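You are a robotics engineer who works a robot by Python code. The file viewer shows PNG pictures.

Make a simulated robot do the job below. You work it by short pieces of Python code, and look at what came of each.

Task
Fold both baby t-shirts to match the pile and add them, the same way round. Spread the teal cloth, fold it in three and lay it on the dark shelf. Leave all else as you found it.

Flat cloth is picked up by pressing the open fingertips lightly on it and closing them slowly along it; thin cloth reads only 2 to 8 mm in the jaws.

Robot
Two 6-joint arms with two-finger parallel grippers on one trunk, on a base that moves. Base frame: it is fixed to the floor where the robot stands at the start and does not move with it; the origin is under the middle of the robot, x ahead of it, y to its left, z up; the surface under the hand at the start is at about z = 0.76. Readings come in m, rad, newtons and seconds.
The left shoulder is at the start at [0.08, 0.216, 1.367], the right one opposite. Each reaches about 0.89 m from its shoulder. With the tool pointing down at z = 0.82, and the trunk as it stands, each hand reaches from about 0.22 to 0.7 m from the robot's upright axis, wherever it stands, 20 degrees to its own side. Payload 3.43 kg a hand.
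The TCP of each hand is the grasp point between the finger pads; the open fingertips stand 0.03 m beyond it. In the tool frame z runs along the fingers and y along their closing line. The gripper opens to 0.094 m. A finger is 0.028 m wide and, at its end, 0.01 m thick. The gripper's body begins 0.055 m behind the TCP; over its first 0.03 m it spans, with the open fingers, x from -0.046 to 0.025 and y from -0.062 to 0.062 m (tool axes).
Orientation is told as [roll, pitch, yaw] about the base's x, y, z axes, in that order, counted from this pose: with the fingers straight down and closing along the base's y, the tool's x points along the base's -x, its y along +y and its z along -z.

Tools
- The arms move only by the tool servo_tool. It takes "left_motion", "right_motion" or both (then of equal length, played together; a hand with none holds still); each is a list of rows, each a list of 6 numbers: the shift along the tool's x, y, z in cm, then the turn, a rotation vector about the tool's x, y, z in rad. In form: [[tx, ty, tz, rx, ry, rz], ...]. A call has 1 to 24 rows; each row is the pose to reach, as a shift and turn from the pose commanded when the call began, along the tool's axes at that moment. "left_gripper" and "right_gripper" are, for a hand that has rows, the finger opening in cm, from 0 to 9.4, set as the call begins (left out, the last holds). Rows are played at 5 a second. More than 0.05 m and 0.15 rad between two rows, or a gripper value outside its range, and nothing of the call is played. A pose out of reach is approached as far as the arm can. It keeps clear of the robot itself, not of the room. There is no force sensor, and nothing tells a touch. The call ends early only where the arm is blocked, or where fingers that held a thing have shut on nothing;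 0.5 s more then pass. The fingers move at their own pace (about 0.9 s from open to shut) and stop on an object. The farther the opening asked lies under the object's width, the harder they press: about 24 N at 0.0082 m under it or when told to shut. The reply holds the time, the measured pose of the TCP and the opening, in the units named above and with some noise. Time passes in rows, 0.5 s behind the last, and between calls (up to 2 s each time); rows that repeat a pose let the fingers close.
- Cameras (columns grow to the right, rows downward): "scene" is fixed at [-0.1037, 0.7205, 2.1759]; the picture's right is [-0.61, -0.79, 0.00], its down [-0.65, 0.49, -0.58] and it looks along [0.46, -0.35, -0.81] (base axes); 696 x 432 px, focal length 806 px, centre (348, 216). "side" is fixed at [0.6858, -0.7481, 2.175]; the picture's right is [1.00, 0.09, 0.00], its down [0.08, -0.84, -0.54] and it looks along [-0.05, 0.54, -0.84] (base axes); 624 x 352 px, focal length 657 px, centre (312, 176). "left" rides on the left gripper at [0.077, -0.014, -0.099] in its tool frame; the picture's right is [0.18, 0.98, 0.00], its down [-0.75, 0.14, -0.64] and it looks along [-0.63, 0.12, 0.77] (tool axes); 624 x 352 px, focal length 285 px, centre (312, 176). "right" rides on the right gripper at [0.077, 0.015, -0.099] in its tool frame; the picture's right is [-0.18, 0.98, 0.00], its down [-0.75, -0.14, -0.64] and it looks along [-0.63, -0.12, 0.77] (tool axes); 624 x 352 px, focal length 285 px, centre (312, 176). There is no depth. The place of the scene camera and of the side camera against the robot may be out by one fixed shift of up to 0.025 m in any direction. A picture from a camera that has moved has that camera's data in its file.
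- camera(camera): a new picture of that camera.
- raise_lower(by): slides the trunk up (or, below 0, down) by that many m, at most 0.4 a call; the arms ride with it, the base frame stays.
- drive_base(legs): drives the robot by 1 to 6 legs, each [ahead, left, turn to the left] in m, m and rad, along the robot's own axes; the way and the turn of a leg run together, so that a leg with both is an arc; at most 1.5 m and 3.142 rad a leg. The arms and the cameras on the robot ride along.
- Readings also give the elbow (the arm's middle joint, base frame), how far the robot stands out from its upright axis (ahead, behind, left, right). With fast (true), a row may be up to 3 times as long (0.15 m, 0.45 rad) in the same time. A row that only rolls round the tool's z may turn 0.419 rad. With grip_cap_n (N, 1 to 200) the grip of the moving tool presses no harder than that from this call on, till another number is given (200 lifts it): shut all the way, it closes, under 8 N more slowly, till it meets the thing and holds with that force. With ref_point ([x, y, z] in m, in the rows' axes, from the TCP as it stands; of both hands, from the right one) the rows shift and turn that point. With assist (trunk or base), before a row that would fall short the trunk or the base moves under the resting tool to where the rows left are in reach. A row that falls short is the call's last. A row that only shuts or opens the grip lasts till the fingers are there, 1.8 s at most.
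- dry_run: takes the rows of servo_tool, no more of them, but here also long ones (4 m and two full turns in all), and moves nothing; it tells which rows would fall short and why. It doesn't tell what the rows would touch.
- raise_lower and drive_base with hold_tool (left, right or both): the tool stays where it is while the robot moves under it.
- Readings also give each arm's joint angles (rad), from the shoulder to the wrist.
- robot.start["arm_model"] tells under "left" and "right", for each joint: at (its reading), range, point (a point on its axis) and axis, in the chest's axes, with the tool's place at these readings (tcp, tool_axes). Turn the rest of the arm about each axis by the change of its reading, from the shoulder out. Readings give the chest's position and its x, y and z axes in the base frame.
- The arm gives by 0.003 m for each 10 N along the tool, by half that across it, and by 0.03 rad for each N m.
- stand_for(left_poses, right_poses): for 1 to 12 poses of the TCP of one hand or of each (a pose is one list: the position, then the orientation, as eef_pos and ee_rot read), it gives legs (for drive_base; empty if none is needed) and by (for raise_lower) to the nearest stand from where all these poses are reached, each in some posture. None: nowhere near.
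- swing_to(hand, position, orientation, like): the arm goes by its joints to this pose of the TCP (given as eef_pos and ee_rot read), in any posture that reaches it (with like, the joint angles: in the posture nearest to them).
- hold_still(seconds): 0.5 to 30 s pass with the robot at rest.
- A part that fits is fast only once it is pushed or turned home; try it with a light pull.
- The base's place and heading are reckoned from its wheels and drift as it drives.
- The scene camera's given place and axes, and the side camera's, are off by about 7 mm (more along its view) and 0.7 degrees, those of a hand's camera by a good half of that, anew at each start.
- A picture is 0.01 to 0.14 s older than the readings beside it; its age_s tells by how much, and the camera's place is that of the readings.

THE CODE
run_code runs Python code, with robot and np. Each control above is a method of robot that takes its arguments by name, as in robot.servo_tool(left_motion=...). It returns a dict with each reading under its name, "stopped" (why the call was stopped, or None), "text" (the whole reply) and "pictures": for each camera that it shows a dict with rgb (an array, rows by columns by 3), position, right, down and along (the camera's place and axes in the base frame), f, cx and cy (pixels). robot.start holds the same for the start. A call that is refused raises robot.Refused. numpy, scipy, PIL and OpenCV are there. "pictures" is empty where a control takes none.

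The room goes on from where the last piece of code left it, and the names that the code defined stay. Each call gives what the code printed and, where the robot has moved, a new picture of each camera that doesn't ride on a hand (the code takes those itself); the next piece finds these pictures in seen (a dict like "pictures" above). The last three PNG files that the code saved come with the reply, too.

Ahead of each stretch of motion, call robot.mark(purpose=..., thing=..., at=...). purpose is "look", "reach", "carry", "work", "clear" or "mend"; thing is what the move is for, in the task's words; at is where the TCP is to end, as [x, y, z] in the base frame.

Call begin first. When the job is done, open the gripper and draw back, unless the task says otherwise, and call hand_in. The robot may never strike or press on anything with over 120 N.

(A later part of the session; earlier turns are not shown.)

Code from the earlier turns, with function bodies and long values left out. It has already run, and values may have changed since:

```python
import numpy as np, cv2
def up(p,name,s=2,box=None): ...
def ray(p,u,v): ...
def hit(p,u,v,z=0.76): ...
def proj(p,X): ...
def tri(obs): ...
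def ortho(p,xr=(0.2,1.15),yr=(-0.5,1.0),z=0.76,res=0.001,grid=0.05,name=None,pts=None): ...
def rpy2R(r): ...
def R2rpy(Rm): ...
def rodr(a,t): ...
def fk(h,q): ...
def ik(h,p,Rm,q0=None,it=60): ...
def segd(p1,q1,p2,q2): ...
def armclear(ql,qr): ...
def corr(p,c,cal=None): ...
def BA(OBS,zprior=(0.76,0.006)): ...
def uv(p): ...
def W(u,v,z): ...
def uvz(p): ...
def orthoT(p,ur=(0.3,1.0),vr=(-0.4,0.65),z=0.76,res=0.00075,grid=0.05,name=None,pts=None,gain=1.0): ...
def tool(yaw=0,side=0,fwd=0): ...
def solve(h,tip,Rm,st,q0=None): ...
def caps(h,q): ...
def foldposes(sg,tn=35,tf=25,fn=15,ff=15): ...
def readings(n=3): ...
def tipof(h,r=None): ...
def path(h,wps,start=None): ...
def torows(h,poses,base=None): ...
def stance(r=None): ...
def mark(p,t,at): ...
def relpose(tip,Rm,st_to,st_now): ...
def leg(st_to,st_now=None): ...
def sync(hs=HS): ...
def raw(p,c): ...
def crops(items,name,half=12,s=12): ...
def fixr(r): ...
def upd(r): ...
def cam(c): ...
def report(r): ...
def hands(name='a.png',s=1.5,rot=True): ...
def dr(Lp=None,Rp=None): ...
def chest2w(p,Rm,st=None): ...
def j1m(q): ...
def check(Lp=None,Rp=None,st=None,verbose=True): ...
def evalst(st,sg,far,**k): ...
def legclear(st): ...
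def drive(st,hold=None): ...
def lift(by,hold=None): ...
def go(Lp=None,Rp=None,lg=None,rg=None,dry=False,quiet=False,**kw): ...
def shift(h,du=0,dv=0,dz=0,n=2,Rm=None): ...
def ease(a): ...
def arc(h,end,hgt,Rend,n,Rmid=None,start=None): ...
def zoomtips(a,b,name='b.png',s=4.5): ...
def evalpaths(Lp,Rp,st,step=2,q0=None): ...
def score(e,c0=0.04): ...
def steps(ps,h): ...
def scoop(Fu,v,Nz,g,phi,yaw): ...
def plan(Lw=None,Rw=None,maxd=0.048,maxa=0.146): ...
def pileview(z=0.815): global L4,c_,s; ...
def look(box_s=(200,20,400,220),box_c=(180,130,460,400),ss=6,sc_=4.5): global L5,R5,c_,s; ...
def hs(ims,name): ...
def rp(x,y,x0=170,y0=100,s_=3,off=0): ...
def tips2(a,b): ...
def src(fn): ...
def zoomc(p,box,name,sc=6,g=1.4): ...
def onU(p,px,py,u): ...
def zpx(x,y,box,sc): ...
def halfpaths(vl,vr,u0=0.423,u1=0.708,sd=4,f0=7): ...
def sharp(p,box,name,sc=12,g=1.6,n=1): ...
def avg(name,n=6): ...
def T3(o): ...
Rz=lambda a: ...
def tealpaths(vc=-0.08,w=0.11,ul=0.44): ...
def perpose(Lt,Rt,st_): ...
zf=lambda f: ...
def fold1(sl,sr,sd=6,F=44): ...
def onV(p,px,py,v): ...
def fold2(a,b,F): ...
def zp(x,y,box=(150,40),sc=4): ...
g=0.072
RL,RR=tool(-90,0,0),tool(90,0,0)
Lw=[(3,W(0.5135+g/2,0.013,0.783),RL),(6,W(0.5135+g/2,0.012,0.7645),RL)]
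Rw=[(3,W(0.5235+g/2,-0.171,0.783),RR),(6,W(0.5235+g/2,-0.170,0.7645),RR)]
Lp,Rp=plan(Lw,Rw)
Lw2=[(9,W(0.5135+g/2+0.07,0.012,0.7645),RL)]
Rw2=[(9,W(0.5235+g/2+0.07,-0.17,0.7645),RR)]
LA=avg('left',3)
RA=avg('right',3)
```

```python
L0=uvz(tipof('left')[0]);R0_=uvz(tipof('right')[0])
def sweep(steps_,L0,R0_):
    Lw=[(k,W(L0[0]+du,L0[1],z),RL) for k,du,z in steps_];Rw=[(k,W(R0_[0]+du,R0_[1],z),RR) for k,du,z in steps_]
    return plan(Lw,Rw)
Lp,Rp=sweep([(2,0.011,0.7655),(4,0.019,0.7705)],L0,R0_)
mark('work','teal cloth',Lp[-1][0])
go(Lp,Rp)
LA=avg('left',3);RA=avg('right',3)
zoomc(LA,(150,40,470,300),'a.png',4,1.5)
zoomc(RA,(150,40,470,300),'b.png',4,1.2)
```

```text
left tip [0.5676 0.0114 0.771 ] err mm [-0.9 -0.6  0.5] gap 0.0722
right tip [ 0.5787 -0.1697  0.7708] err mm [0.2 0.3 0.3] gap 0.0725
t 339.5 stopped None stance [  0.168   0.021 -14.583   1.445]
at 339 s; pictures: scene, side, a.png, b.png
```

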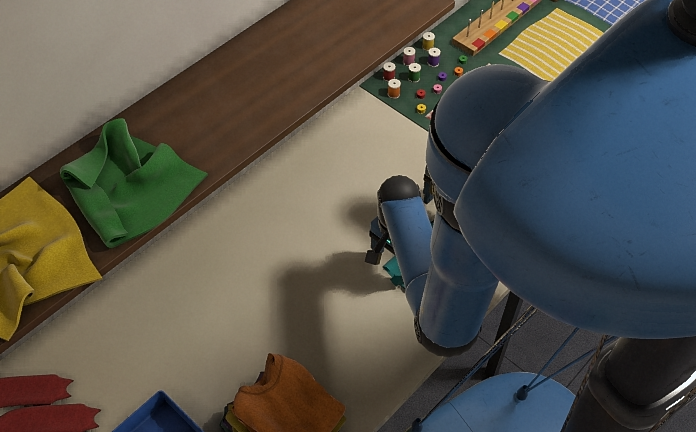

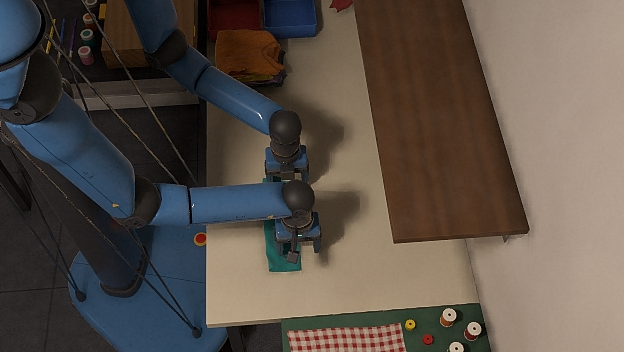

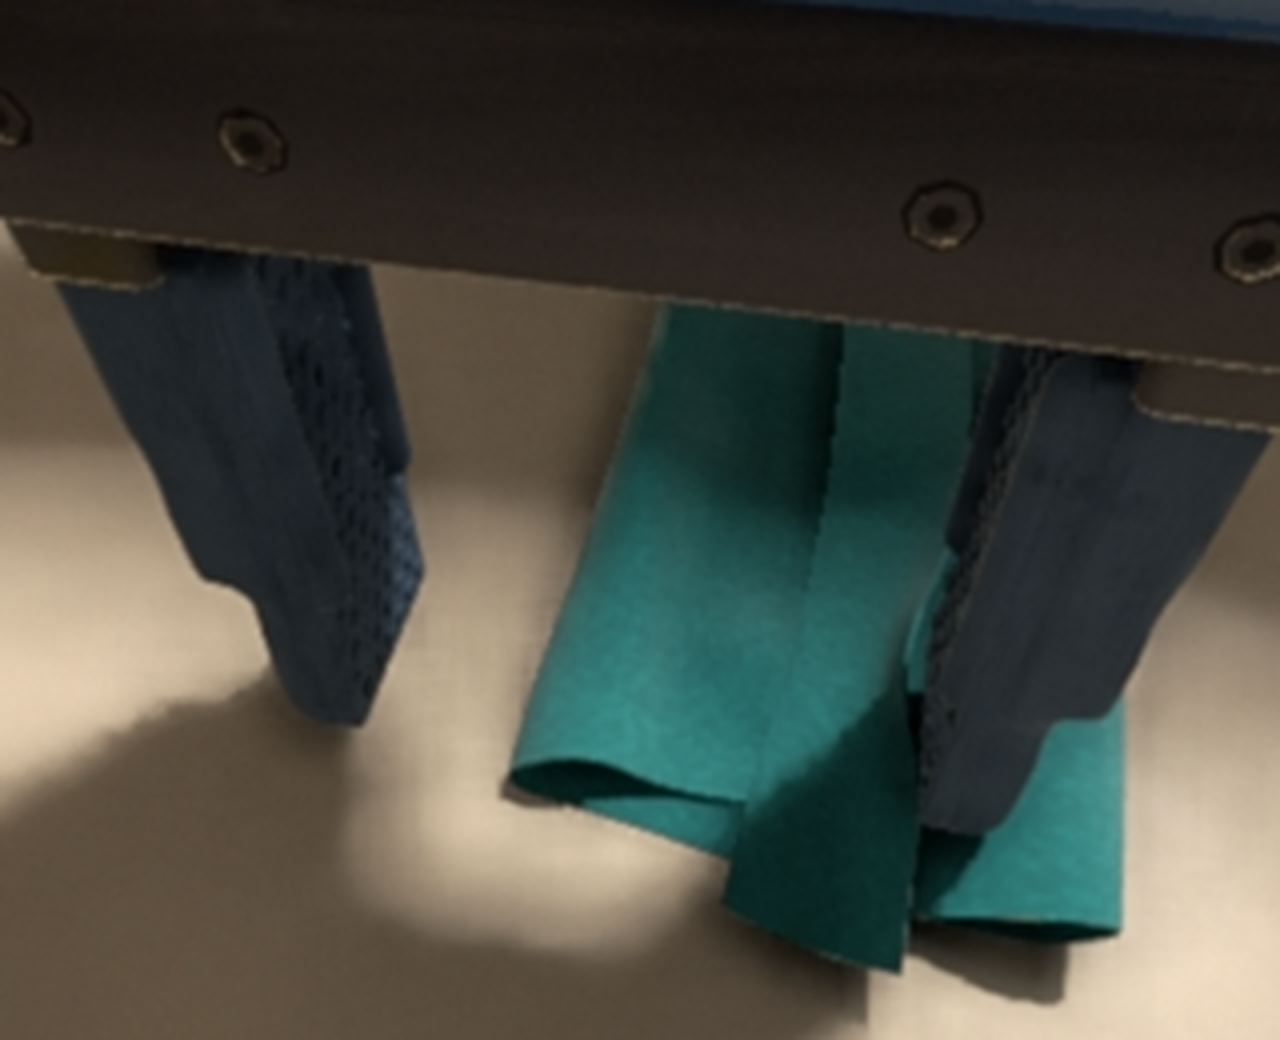

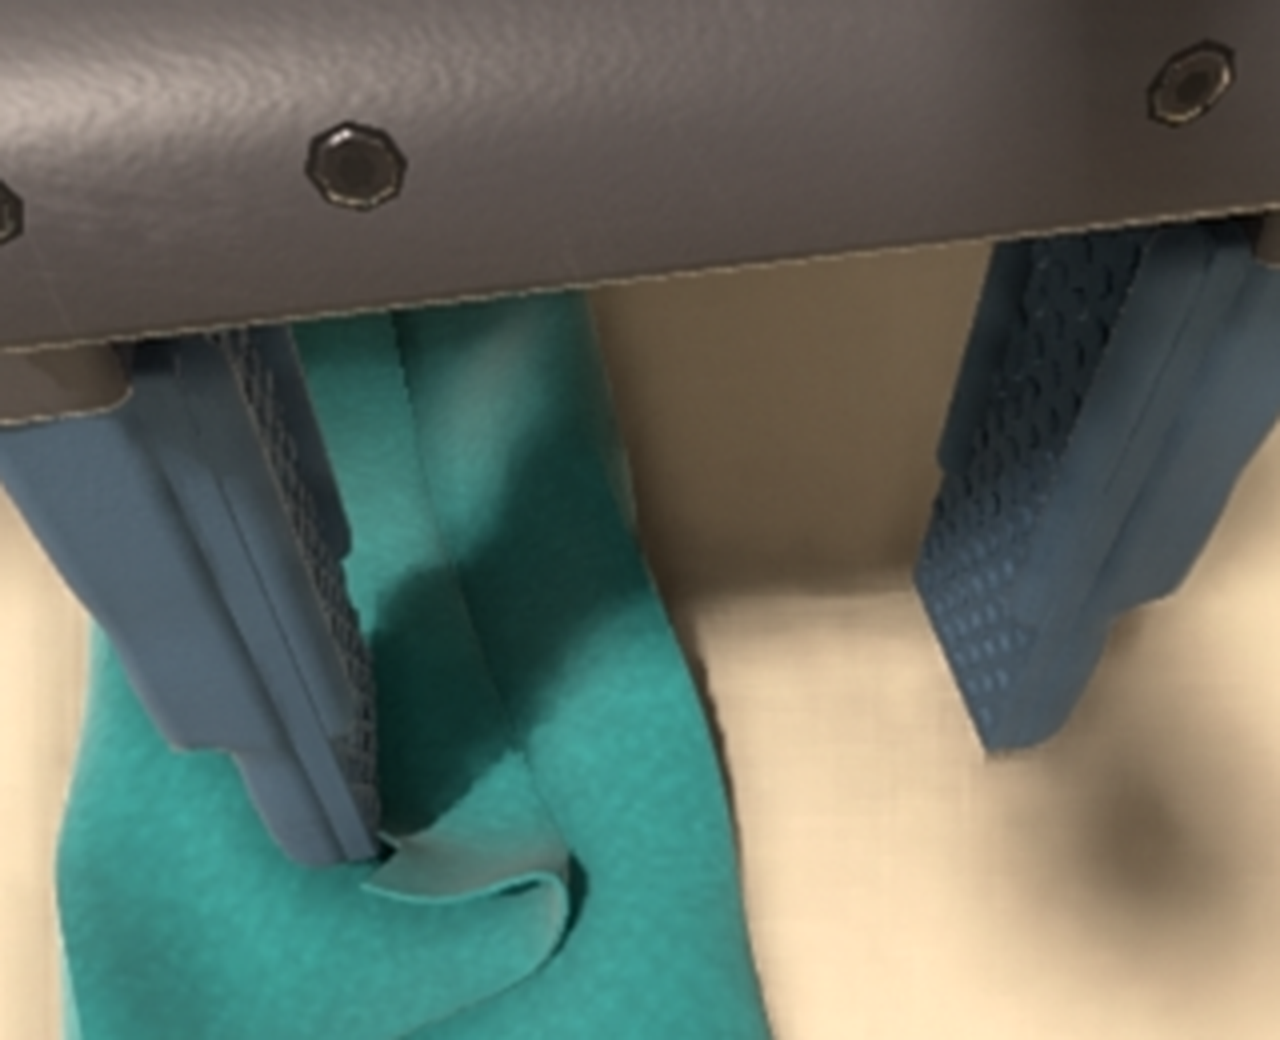

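```python
LA=avg('left',6);RA=avg('right',6)
zoomc(LA,(320,150,450,300),'a.png',8,2.2)
zoomc(RA,(190,140,320,300),'b.png',8,1.7)
for nm,p,pts in (('L edge',LA,[(900,970),(918,820),(905,660),(945,550),(970,380)]),('L crease',LA,[(725,900),(760,770),(815,540),(840,340)]),('L near fold',LA,[(1120,935),(1122,700)]),('L far fold',LA,[(512,775),(655,330)]),
                 ('R edge',RA,[(362,885),(400,845),(382,833)]),('R crease',RA,[(570,890),(525,760),(460,570),(400,320)]),('R far fold',RA,[(765,1020),(720,760),(640,540),(590,300)]),('R near fold',RA,[(65,1020),(57,860),(92,630)])):
    for z in (0.768,0.778):
        print(nm,z,[np.round(uvz(hit(p,*zp(*q),z))[:2],4).tolist() for q in pts])
```

```text
L edge 0.768 [[0.5309, 0.0402], [0.5294, 0.0201], [0.5321, -0.005], [0.5267, -0.0271], [0.523, -0.068]]
L edge 0.778 [[0.5324, 0.0441], [0.531, 0.0254], [0.5335, 0.0022], [0.5286, -0.0183], [0.5251, -0.0562]]
L crease 0.768 [[0.5527, 0.0355], [0.5506, 0.0166], [0.5469, -0.0254], [0.5467, -0.0747]]
L crease 0.778 [[0.5526, 0.0397], [0.5507, 0.0222], [0.5473, -0.0167], [0.5471, -0.0625]]
L near fold 0.768 [[0.5046, 0.031], [0.5016, -0.0038]]
L near fold 0.778 [[0.5081, 0.0355], [0.5053, 0.0033]]
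L far fold 0.768 [[0.5833, 0.0235], [0.5809, -0.0712]]
L far fold 0.778 [[0.581, 0.0286], [0.5788, -0.0592]]
R edge 0.768 [[0.5417, -0.1852], [0.5463, -0.181], [0.5442, -0.179]]
R edge 0.778 [[0.5435, -0.19], [0.5477, -0.1861], [0.5458, -0.1842]]
R crease 0.768 [[0.5657, -0.1904], [0.5625, -0.1723], [0.5569, -0.1397], [0.551, -0.0808]]
R crease 0.778 [[0.5656, -0.1947], [0.5627, -0.178], [0.5575, -0.1479], [0.5521, -0.0937]]
R far fold 0.768 [[0.5845, -0.2089], [0.5869, -0.1769], [0.5835, -0.1389], [0.5849, -0.0815]]
R far fold 0.778 [[0.583, -0.2118], [0.5851, -0.1823], [0.582, -0.1472], [0.5833, -0.0943]]
R near fold 0.768 [[0.5094, -0.1948], [0.5059, -0.1753], [0.5058, -0.1409]]
R near fold 0.778 [[0.5137, -0.1988], [0.5104, -0.1808], [0.5103, -0.1491]]
at 339 s; pictures: a.png, b.png
```

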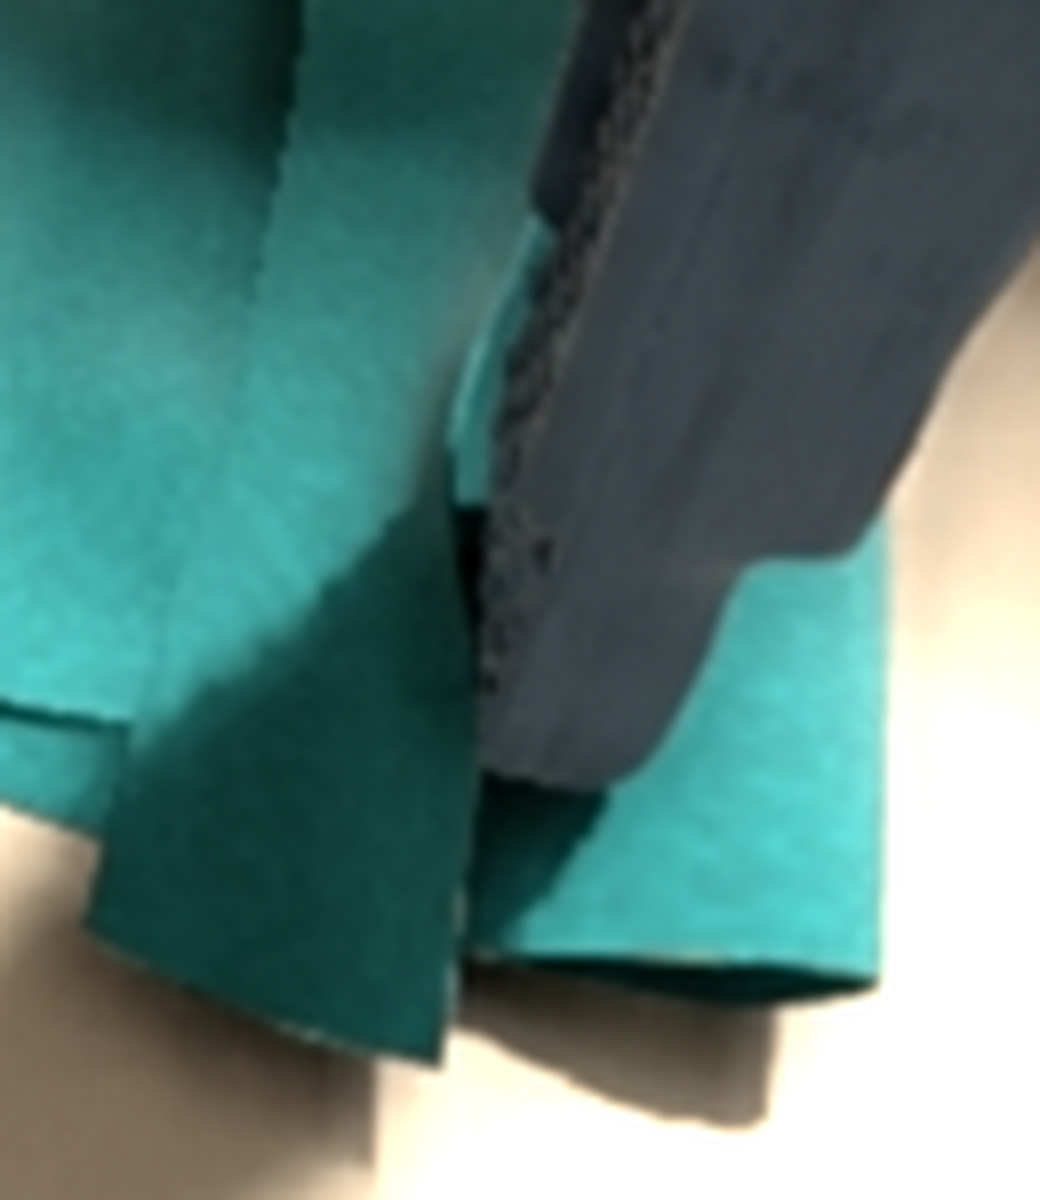

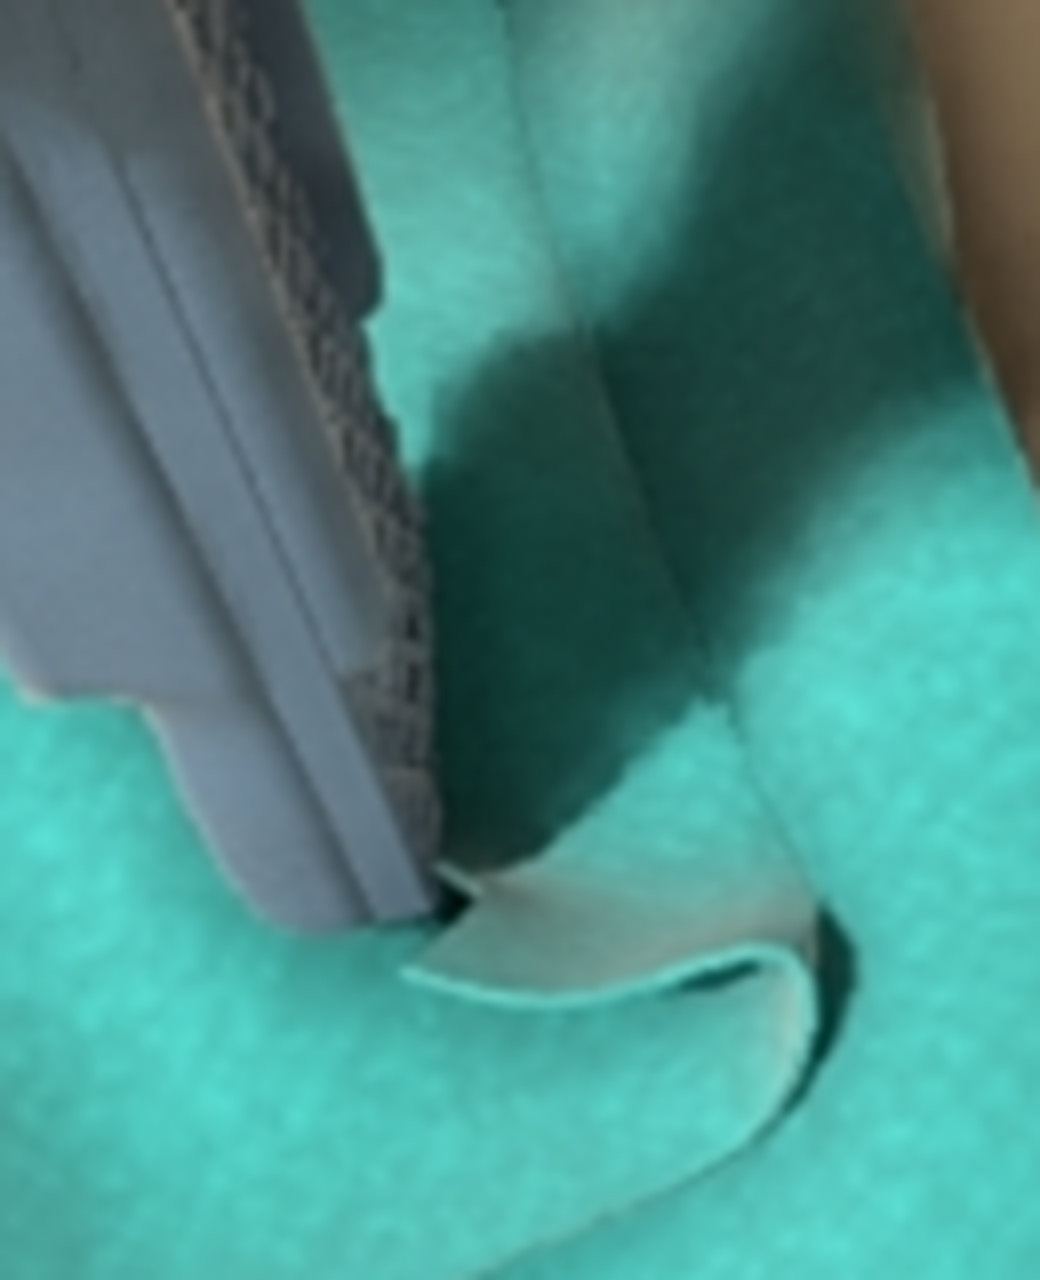

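```python
Lp,Rp=sweep([(2,0.026,0.7765),(4,0.033,0.7795)],L0,R0_)
mark('work','teal cloth',Lp[-1][0])
go(Lp,Rp)
LA=avg('left',4);RA=avg('right',4)
zoomc(LA,(220,60,500,330),'a.png',4,1.8)
zoomc(RA,(120,60,400,330),'b.png',4,1.4)
```

```text
left tip [0.5821 0.0122 0.7802] err mm [-0.4  0.2  0.7] gap 0.0722
right tip [ 0.5929 -0.1699  0.7799] err mm [0.4 0.1 0.4] gap 0.0725
t 340.6 stopped None stance [  0.168   0.021 -14.583   1.445]
at 341 s; pictures: scene, side, a.png, b.png
```

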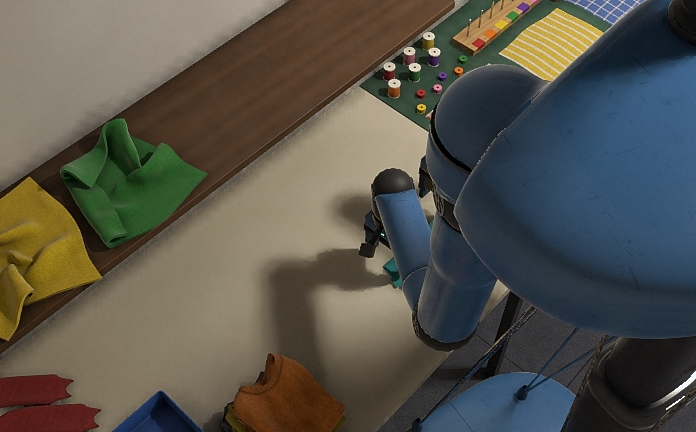

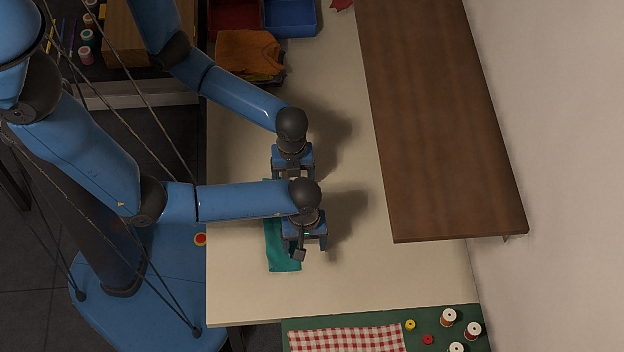

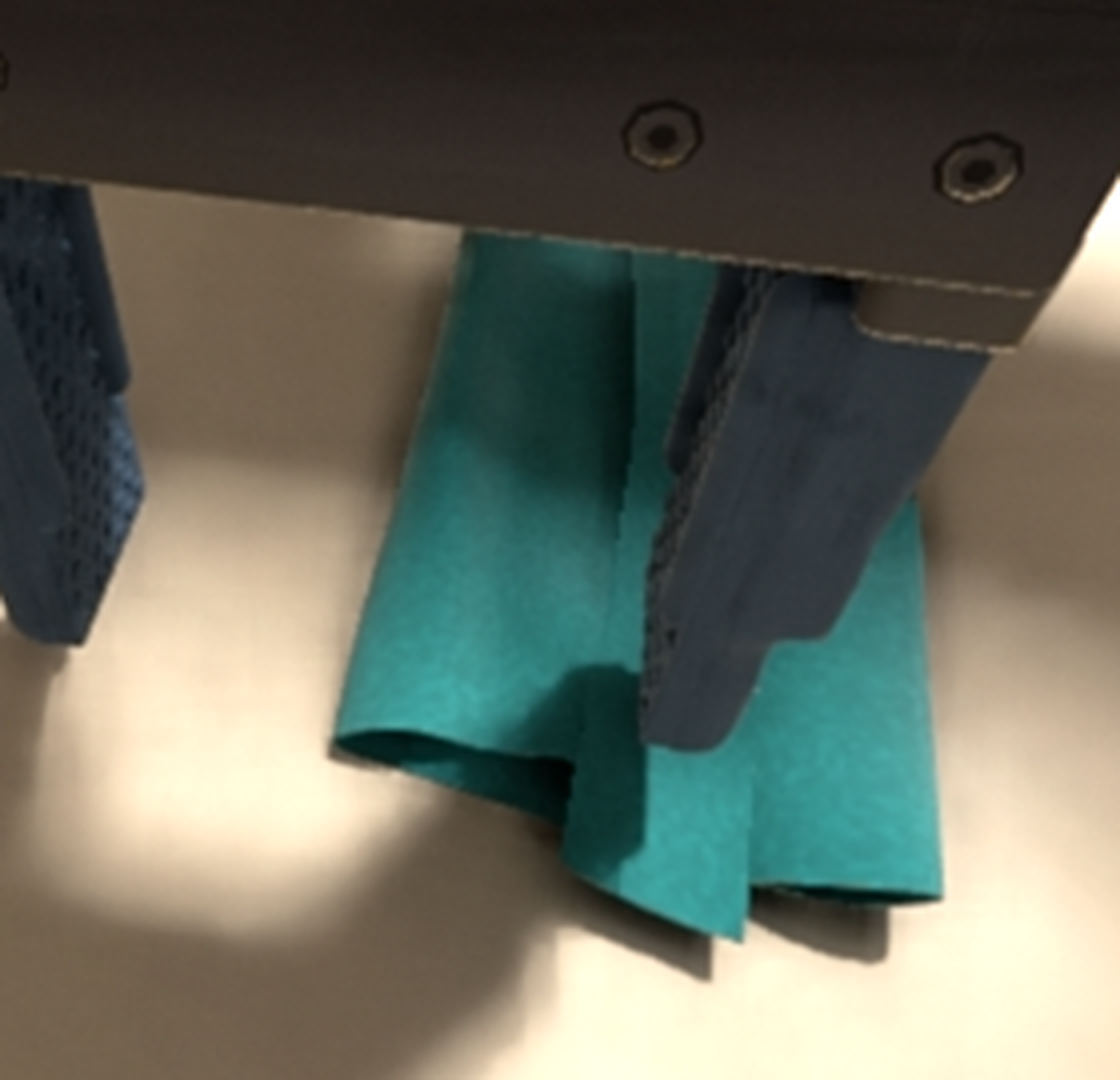

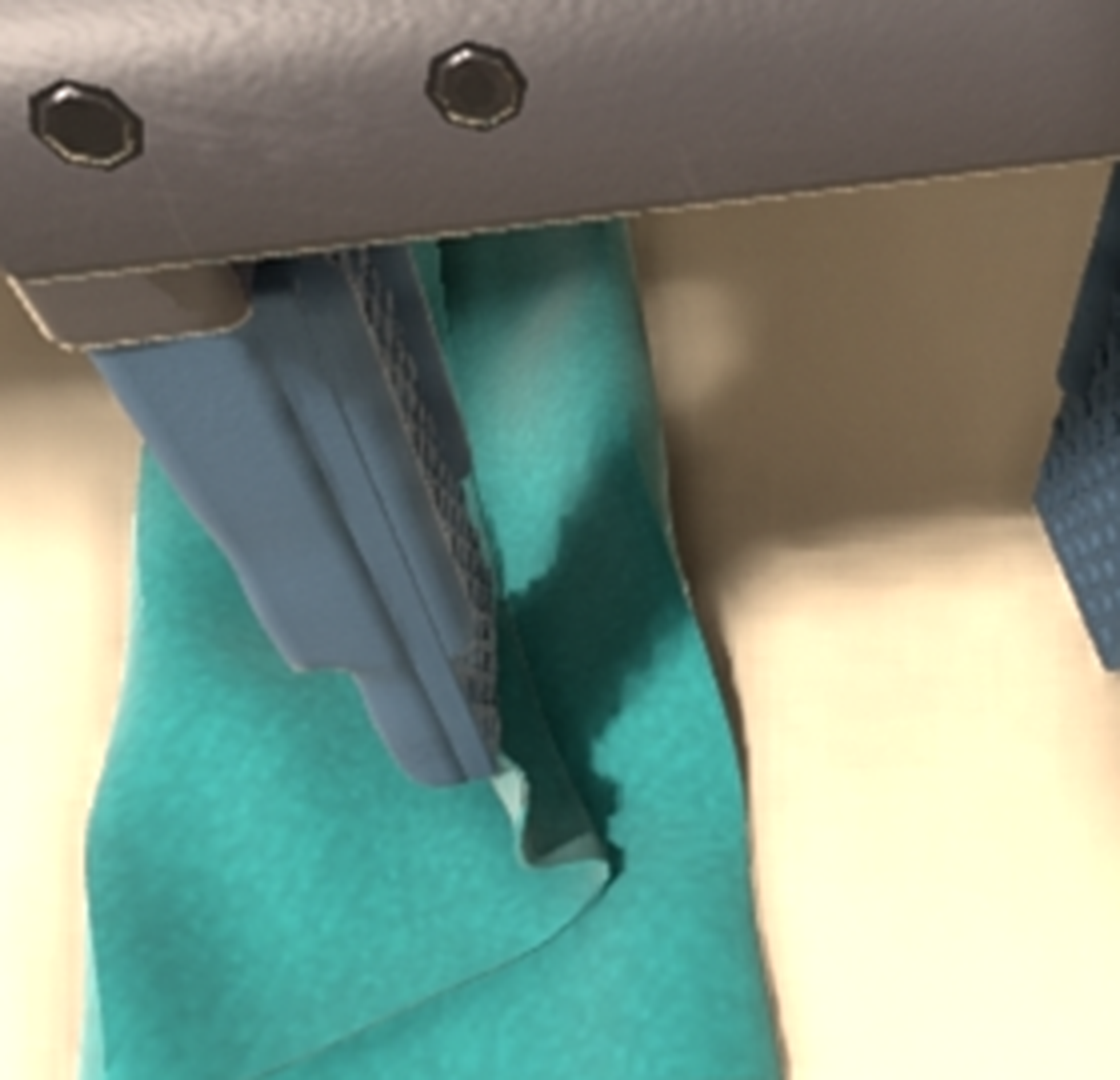

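```python
def meas(p,box,sc,d,zs=(0.768,0.778)):
    for nm,pts in d.items():
        for z in zs:
            print(nm,z,[np.round(uvz(hit(p,*zp(*q,box,sc),z))[:2],4).tolist() for q in pts])
meas(LA,(220,60),4,{'L edge':[(742,938),(750,800),(757,700)],'L crease':[(562,858),(585,700),(620,530),(632,260)],'L near':[(942,898),(920,520)],'L far':[(335,742),(460,240)]})
meas(RA,(120,60),4,{'R edge':[(495,775),(523,770),(523,858)],'R crease':[(610,875),(550,735),(500,600),(440,260)],'R near':[(85,1060),(87,850),(140,460)],'R far':[(785,1070),(745,790),(675,550),(627,220)]})
print(uvz(tipof('left')[0]),uvz(tipof('right')[0]))
```

```text
L edge 0.768 [[0.5286, 0.0408], [0.5271, 0.0222], [0.5256, 0.0068]]
L edge 0.778 [[0.5311, 0.0445], [0.5297, 0.0272], [0.5284, 0.0128]]
L crease 0.768 [[0.5513, 0.0348], [0.5498, 0.0113], [0.5462, -0.0201], [0.5467, -0.0875]]
L crease 0.778 [[0.5524, 0.0389], [0.5509, 0.017], [0.5475, -0.0123], [0.548, -0.0751]]
L near 0.768 [[0.5034, 0.0311], [0.4987, -0.0311]]
L near 0.778 [[0.5077, 0.0354], [0.5033, -0.0225]]
L far 0.768 [[0.5836, 0.0243], [0.5809, -0.0874]]
L far 0.778 [[0.5825, 0.029], [0.5799, -0.0749]]
R edge 0.768 [[0.5557, -0.1775], [0.5593, -0.1775], [0.5588, -0.1891]]
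R edge 0.778 [[0.5574, -0.1825], [0.5607, -0.1825], [0.5602, -0.1932]]
R crease 0.768 [[0.569, -0.1931], [0.563, -0.1732], [0.5573, -0.1507], [0.5491, -0.0726]]
R crease 0.778 [[0.5697, -0.197], [0.5642, -0.1785], [0.5589, -0.1576], [0.5512, -0.0853]]
R near 0.768 [[0.5104, -0.2028], [0.5061, -0.1781], [0.5022, -0.1134]]
R near 0.778 [[0.5154, -0.206], [0.5114, -0.1831], [0.5077, -0.1231]]
R far 0.768 [[0.5857, -0.2179], [0.5869, -0.1855], [0.5832, -0.1466], [0.5846, -0.0673]]
R far 0.778 [[0.5852, -0.22], [0.5863, -0.1899], [0.5829, -0.1538], [0.5841, -0.0803]]
[0.5825 0.012  0.7795] [ 0.5925 -0.17    0.7795]
at 341 s; pictures: none, as the robot has not moved
```

```python
Lw=[(2,W(0.563,0.012,0.782),RL),(3,W(0.559,0.012,0.778),RL),(5,W(0.5585,0.012,0.762),RL),(11,W(0.5585,0.012,0.762),RL)]
Rw=[(5,W(0.5925,-0.170,0.7795),RR),(8,W(0.6035,-0.170,0.7755),RR),(11,W(0.614,-0.170,0.7685),RR)]
Lp,Rp=plan(Lw,Rw)
print(evalpaths(Lp,Rp,stance(),1))
mark('work','teal cloth',Rw[-1][1])
go(Lp,Rp)
LA=avg('left',4);RA=avg('right',4)
zoomc(LA,(220,60,500,330),'a.png',4,1.8)
zoomc(RA,(120,60,400,330),'b.png',4,1.4)
```

```text
(0.086, 0.577, 1.14, 1.484, 0.13)
left tip [0.5581 0.0119 0.763 ] err mm [-0.4 -0.1  1. ] gap 0.0722
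right tip [ 0.6138 -0.1696  0.7686] err mm [-0.2  0.4  0.1] gap 0.0725
t 343.1 stopped None stance [  0.168   0.021 -14.583   1.445]
at 343 s; pictures: scene, side, a.png, b.png
```

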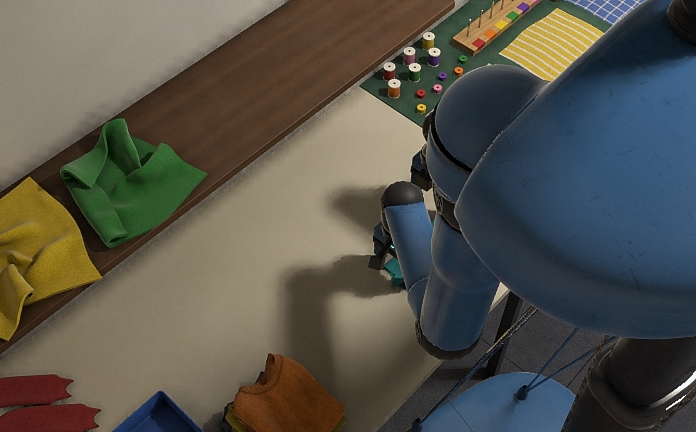

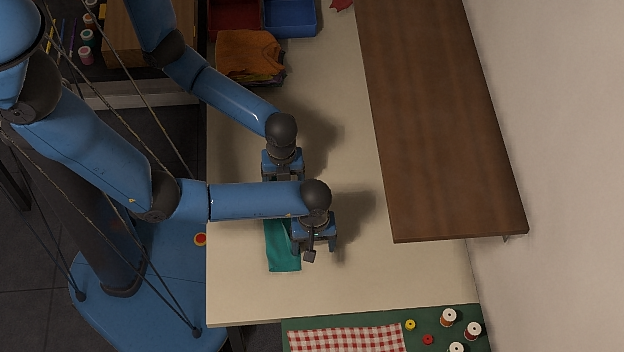

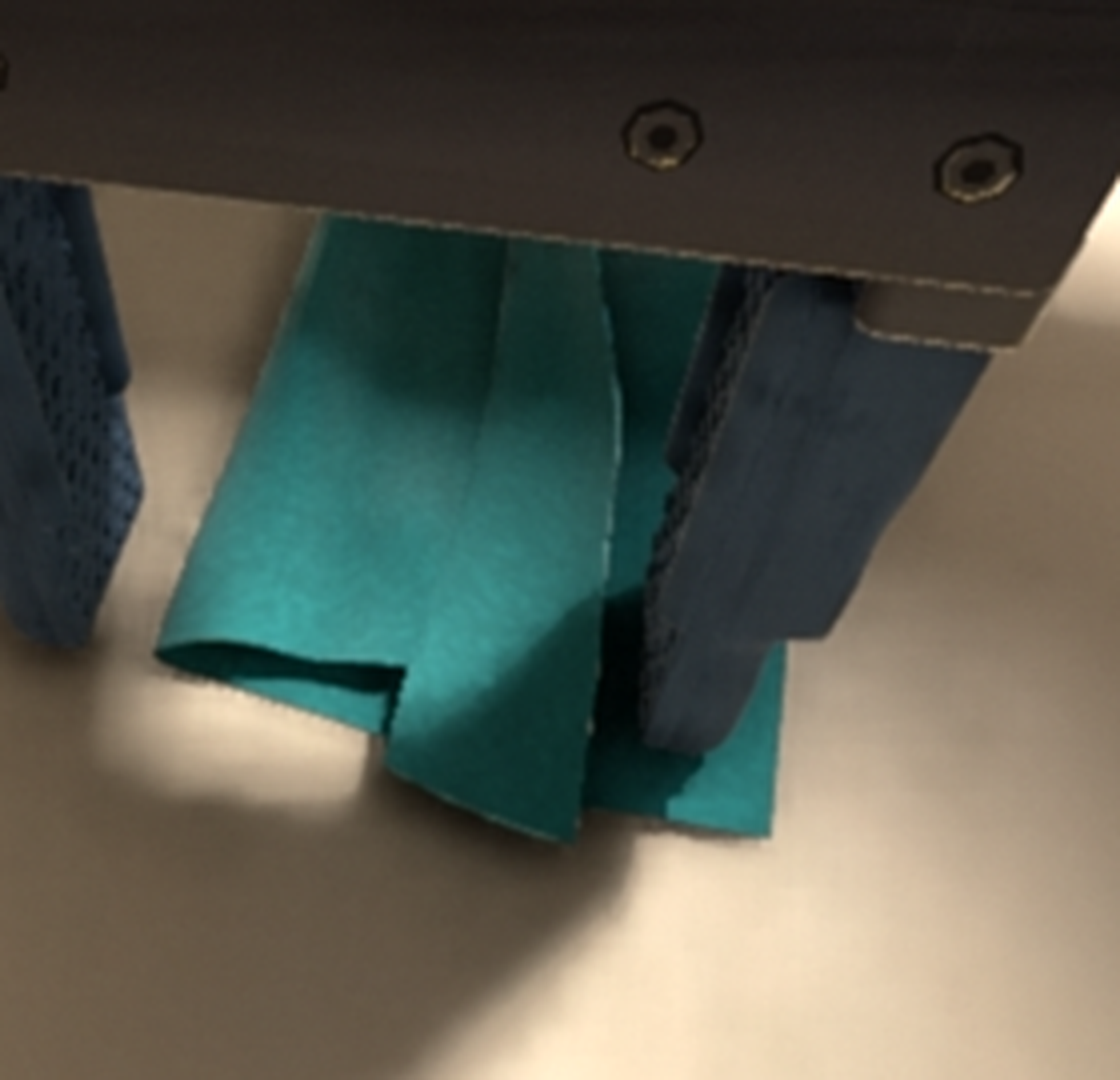

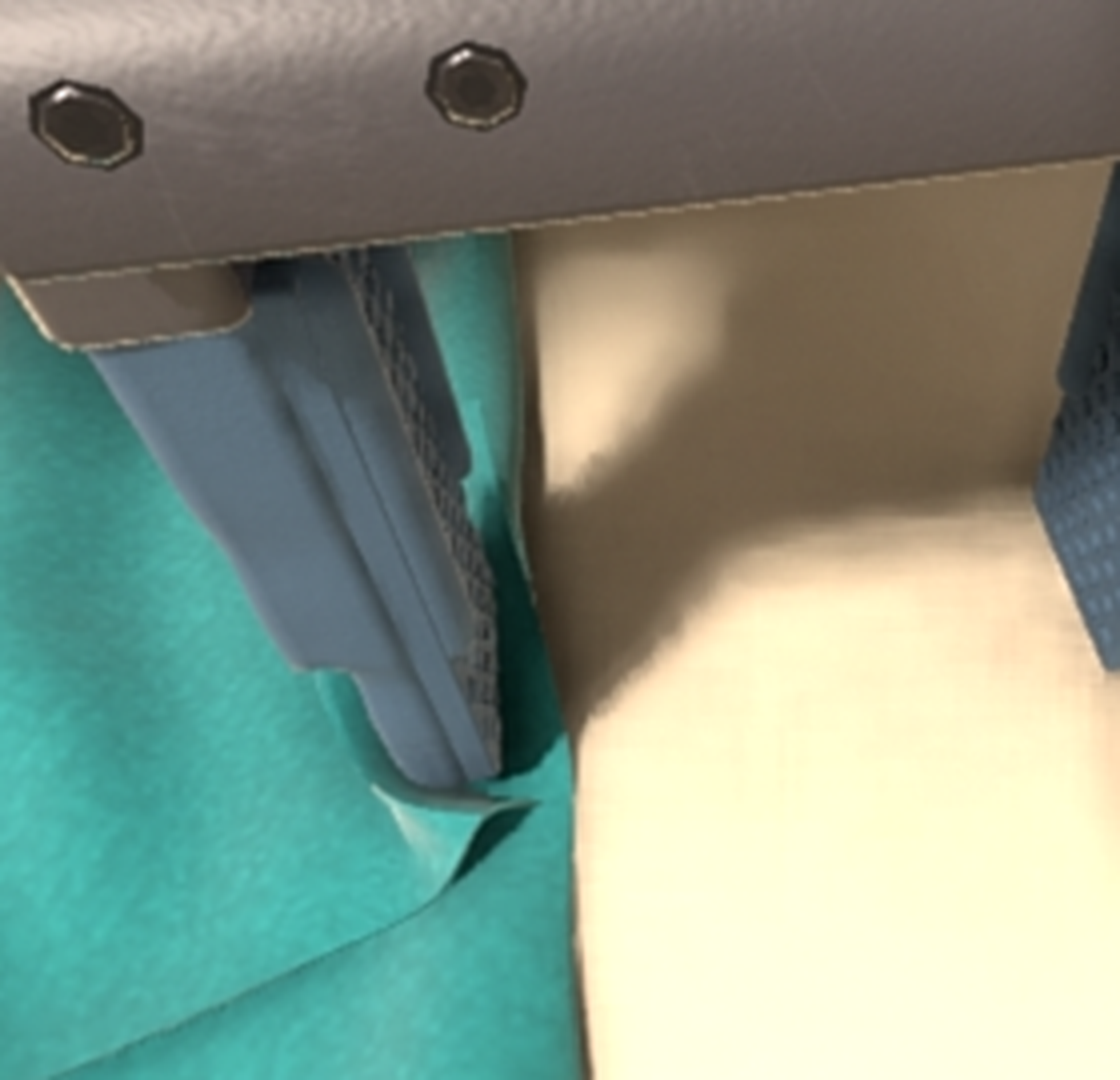

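```python
RA=avg('right',8);sA=avg('side',8)
zoomc(RA,(170,200,290,320),'a.png',9,1.5)
sharp(sA,(255,205,345,280),'b.png',12,1.8)
meas(RA,(120,60),4,{'R edge':[(318,680),(375,790),(430,808),(495,812)],'R crease':[(440,893)],'R far':[(590,1070),(573,760),(520,500),(515,240)]},zs=(0.768,0.774,0.780))
meas(LA,(220,60),4,{'L edge':[(575,842),(595,700),(610,520),(617,400),(598,250)],'L crease':[(387,768),(440,590),(490,400),(507,240)],'L near':[(770,836),(785,645)],'L far':[(157,655),(320,215)]})
```

```text
R edge 0.768 [[0.5574, -0.1657], [0.565, -0.1819], [0.5713, -0.1853], [0.5787, -0.1872]]
R edge 0.774 [[0.5594, -0.1695], [0.5666, -0.1849], [0.5726, -0.1882], [0.5797, -0.19]]
R edge 0.78 [[0.5614, -0.1733], [0.5682, -0.188], [0.574, -0.1911], [0.5807, -0.1928]]
R crease 0.768 [[0.5724, -0.1955]]
R crease 0.774 [[0.5737, -0.1979]]
R crease 0.78 [[0.575, -0.2003]]
R far 0.768 [[0.5872, -0.2162], [0.588, -0.1824], [0.5837, -0.1414], [0.5856, -0.0831]]
R far 0.774 [[0.5877, -0.2176], [0.5886, -0.1854], [0.5844, -0.1464], [0.5862, -0.0908]]
R far 0.78 [[0.5883, -0.219], [0.5891, -0.1884], [0.5852, -0.1513], [0.5869, -0.0985]]
L edge 0.768 [[0.5278, 0.0392], [0.5265, 0.0203], [0.5261, -0.0087], [0.5261, -0.0325], [0.531, -0.0683]]
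L edge 0.778 [[0.5289, 0.0434], [0.5278, 0.026], [0.5273, -0.0008], [0.5274, -0.0227], [0.5319, -0.0558]]
L crease 0.768 [[0.5508, 0.0342], [0.5481, 0.0075], [0.5455, -0.0288], [0.547, -0.068]]
L crease 0.778 [[0.5502, 0.0388], [0.5477, 0.0142], [0.5453, -0.0193], [0.5467, -0.0555]]
L near 0.768 [[0.5055, 0.0343], [0.5025, 0.0077]]
L near 0.778 [[0.5084, 0.0389], [0.5056, 0.0143]]
L far 0.768 [[0.5828, 0.0243], [0.5811, -0.0687]]
L far 0.778 [[0.5797, 0.0297], [0.5781, -0.0562]]
at 343 s; pictures: a.png, b.png
```

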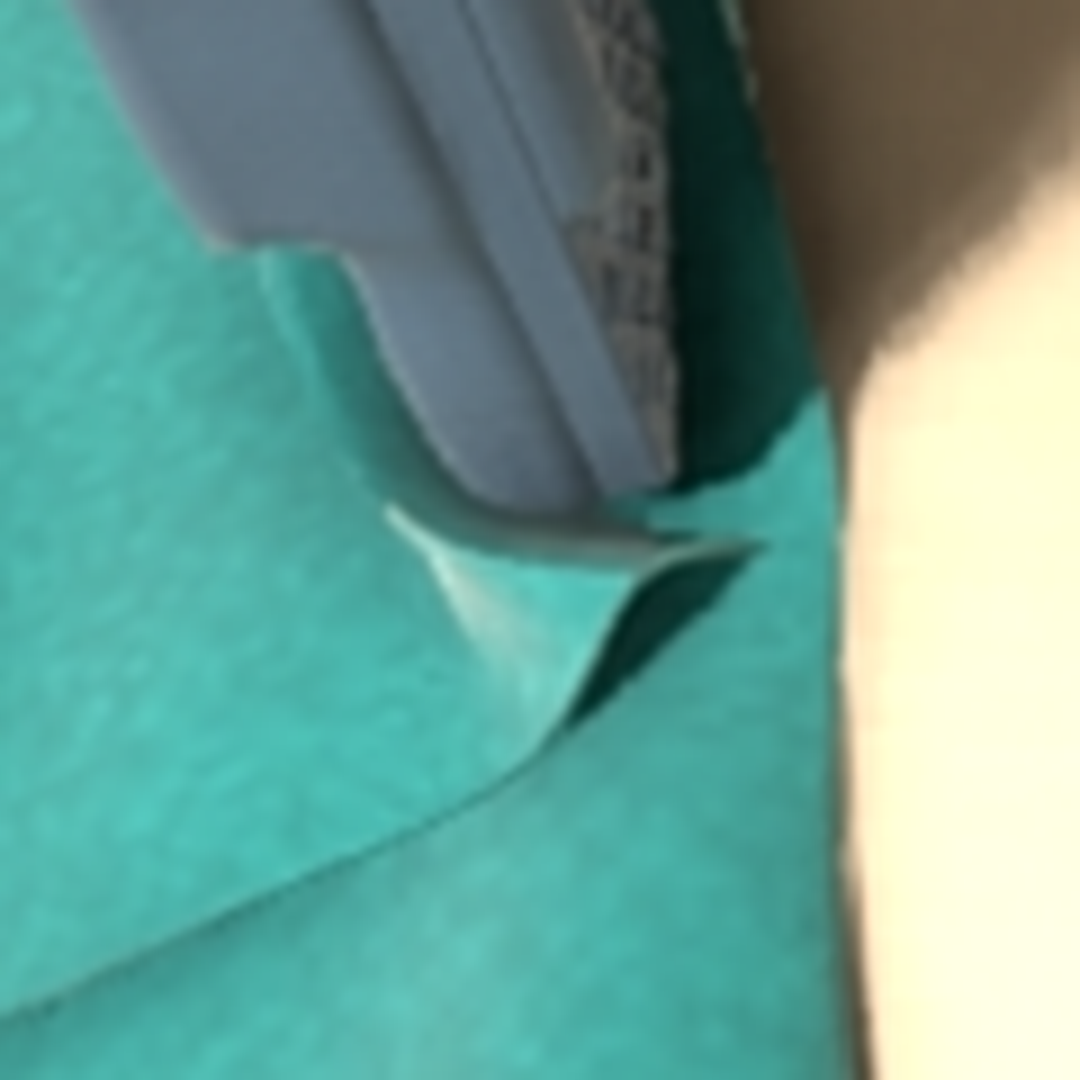

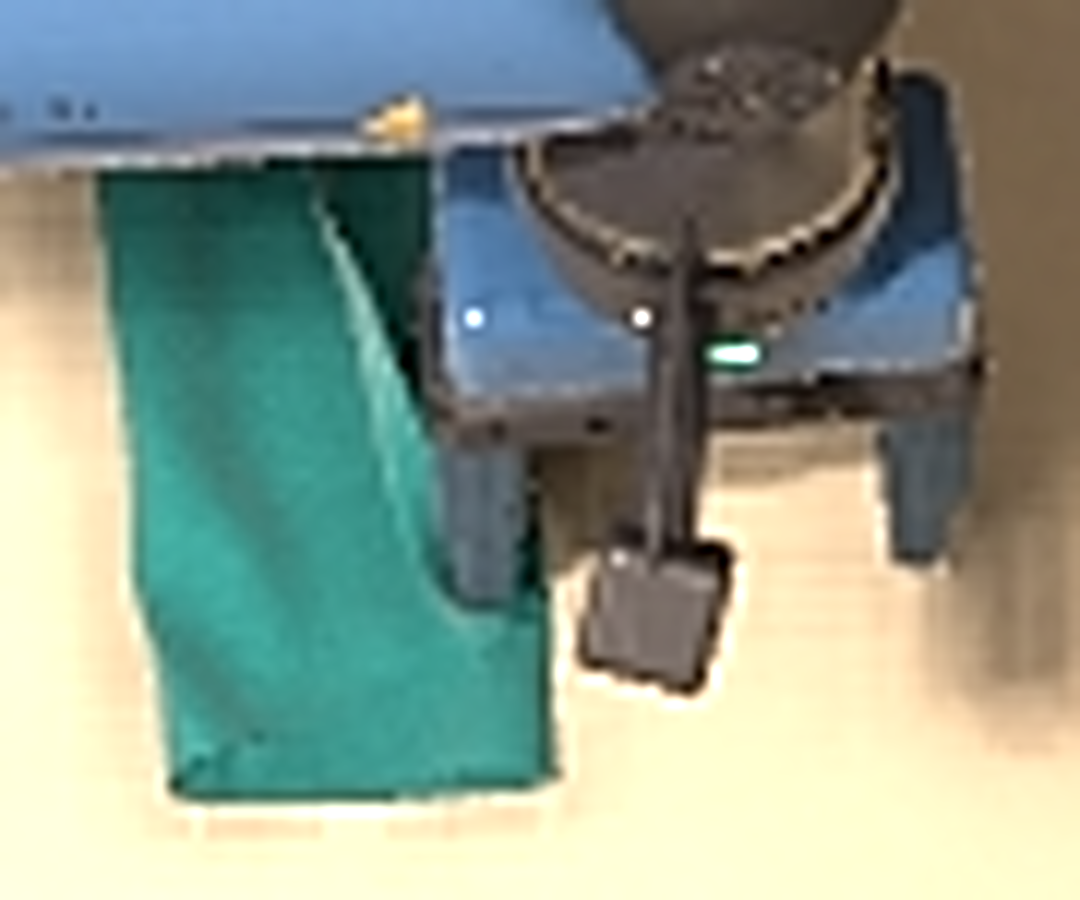

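```python
Rw=[(2,W(0.612,-0.169,0.792),RR),(4,W(0.592,-0.162,0.799),RR),(6,W(0.570,-0.155,0.795),RR)]
_,Rp=plan(None,Rw)
print(evalpaths([tipof('left')]*len(Rp),Rp,stance(),1))
mark('mend','teal cloth',Rw[-1][1])
go(None,Rp)
LA=avg('left',4);RA=avg('right',4);sA=avg('side',6)
zoomc(LA,(220,60,500,330),'a.png',4,1.8)
zoomc(RA,(170,60,450,330),'b.png',4,1.4)
sharp(sA,(255,205,345,280),'c.png',10,1.8)
```

```text
(0.075, 0.579, 1.19, 1.507, 0.117)
left tip [0.5579 0.0119 0.7631] err mm [-0.6 -0.1  1.1] gap 0.0722
right tip [ 0.5692 -0.1548  0.7954] err mm [-0.8  0.2  0.4] gap 0.0725
t 344.8 stopped None stance [  0.168   0.021 -14.583   1.445]
at 345 s; pictures: scene, side, a.png, b.png, c.png
```

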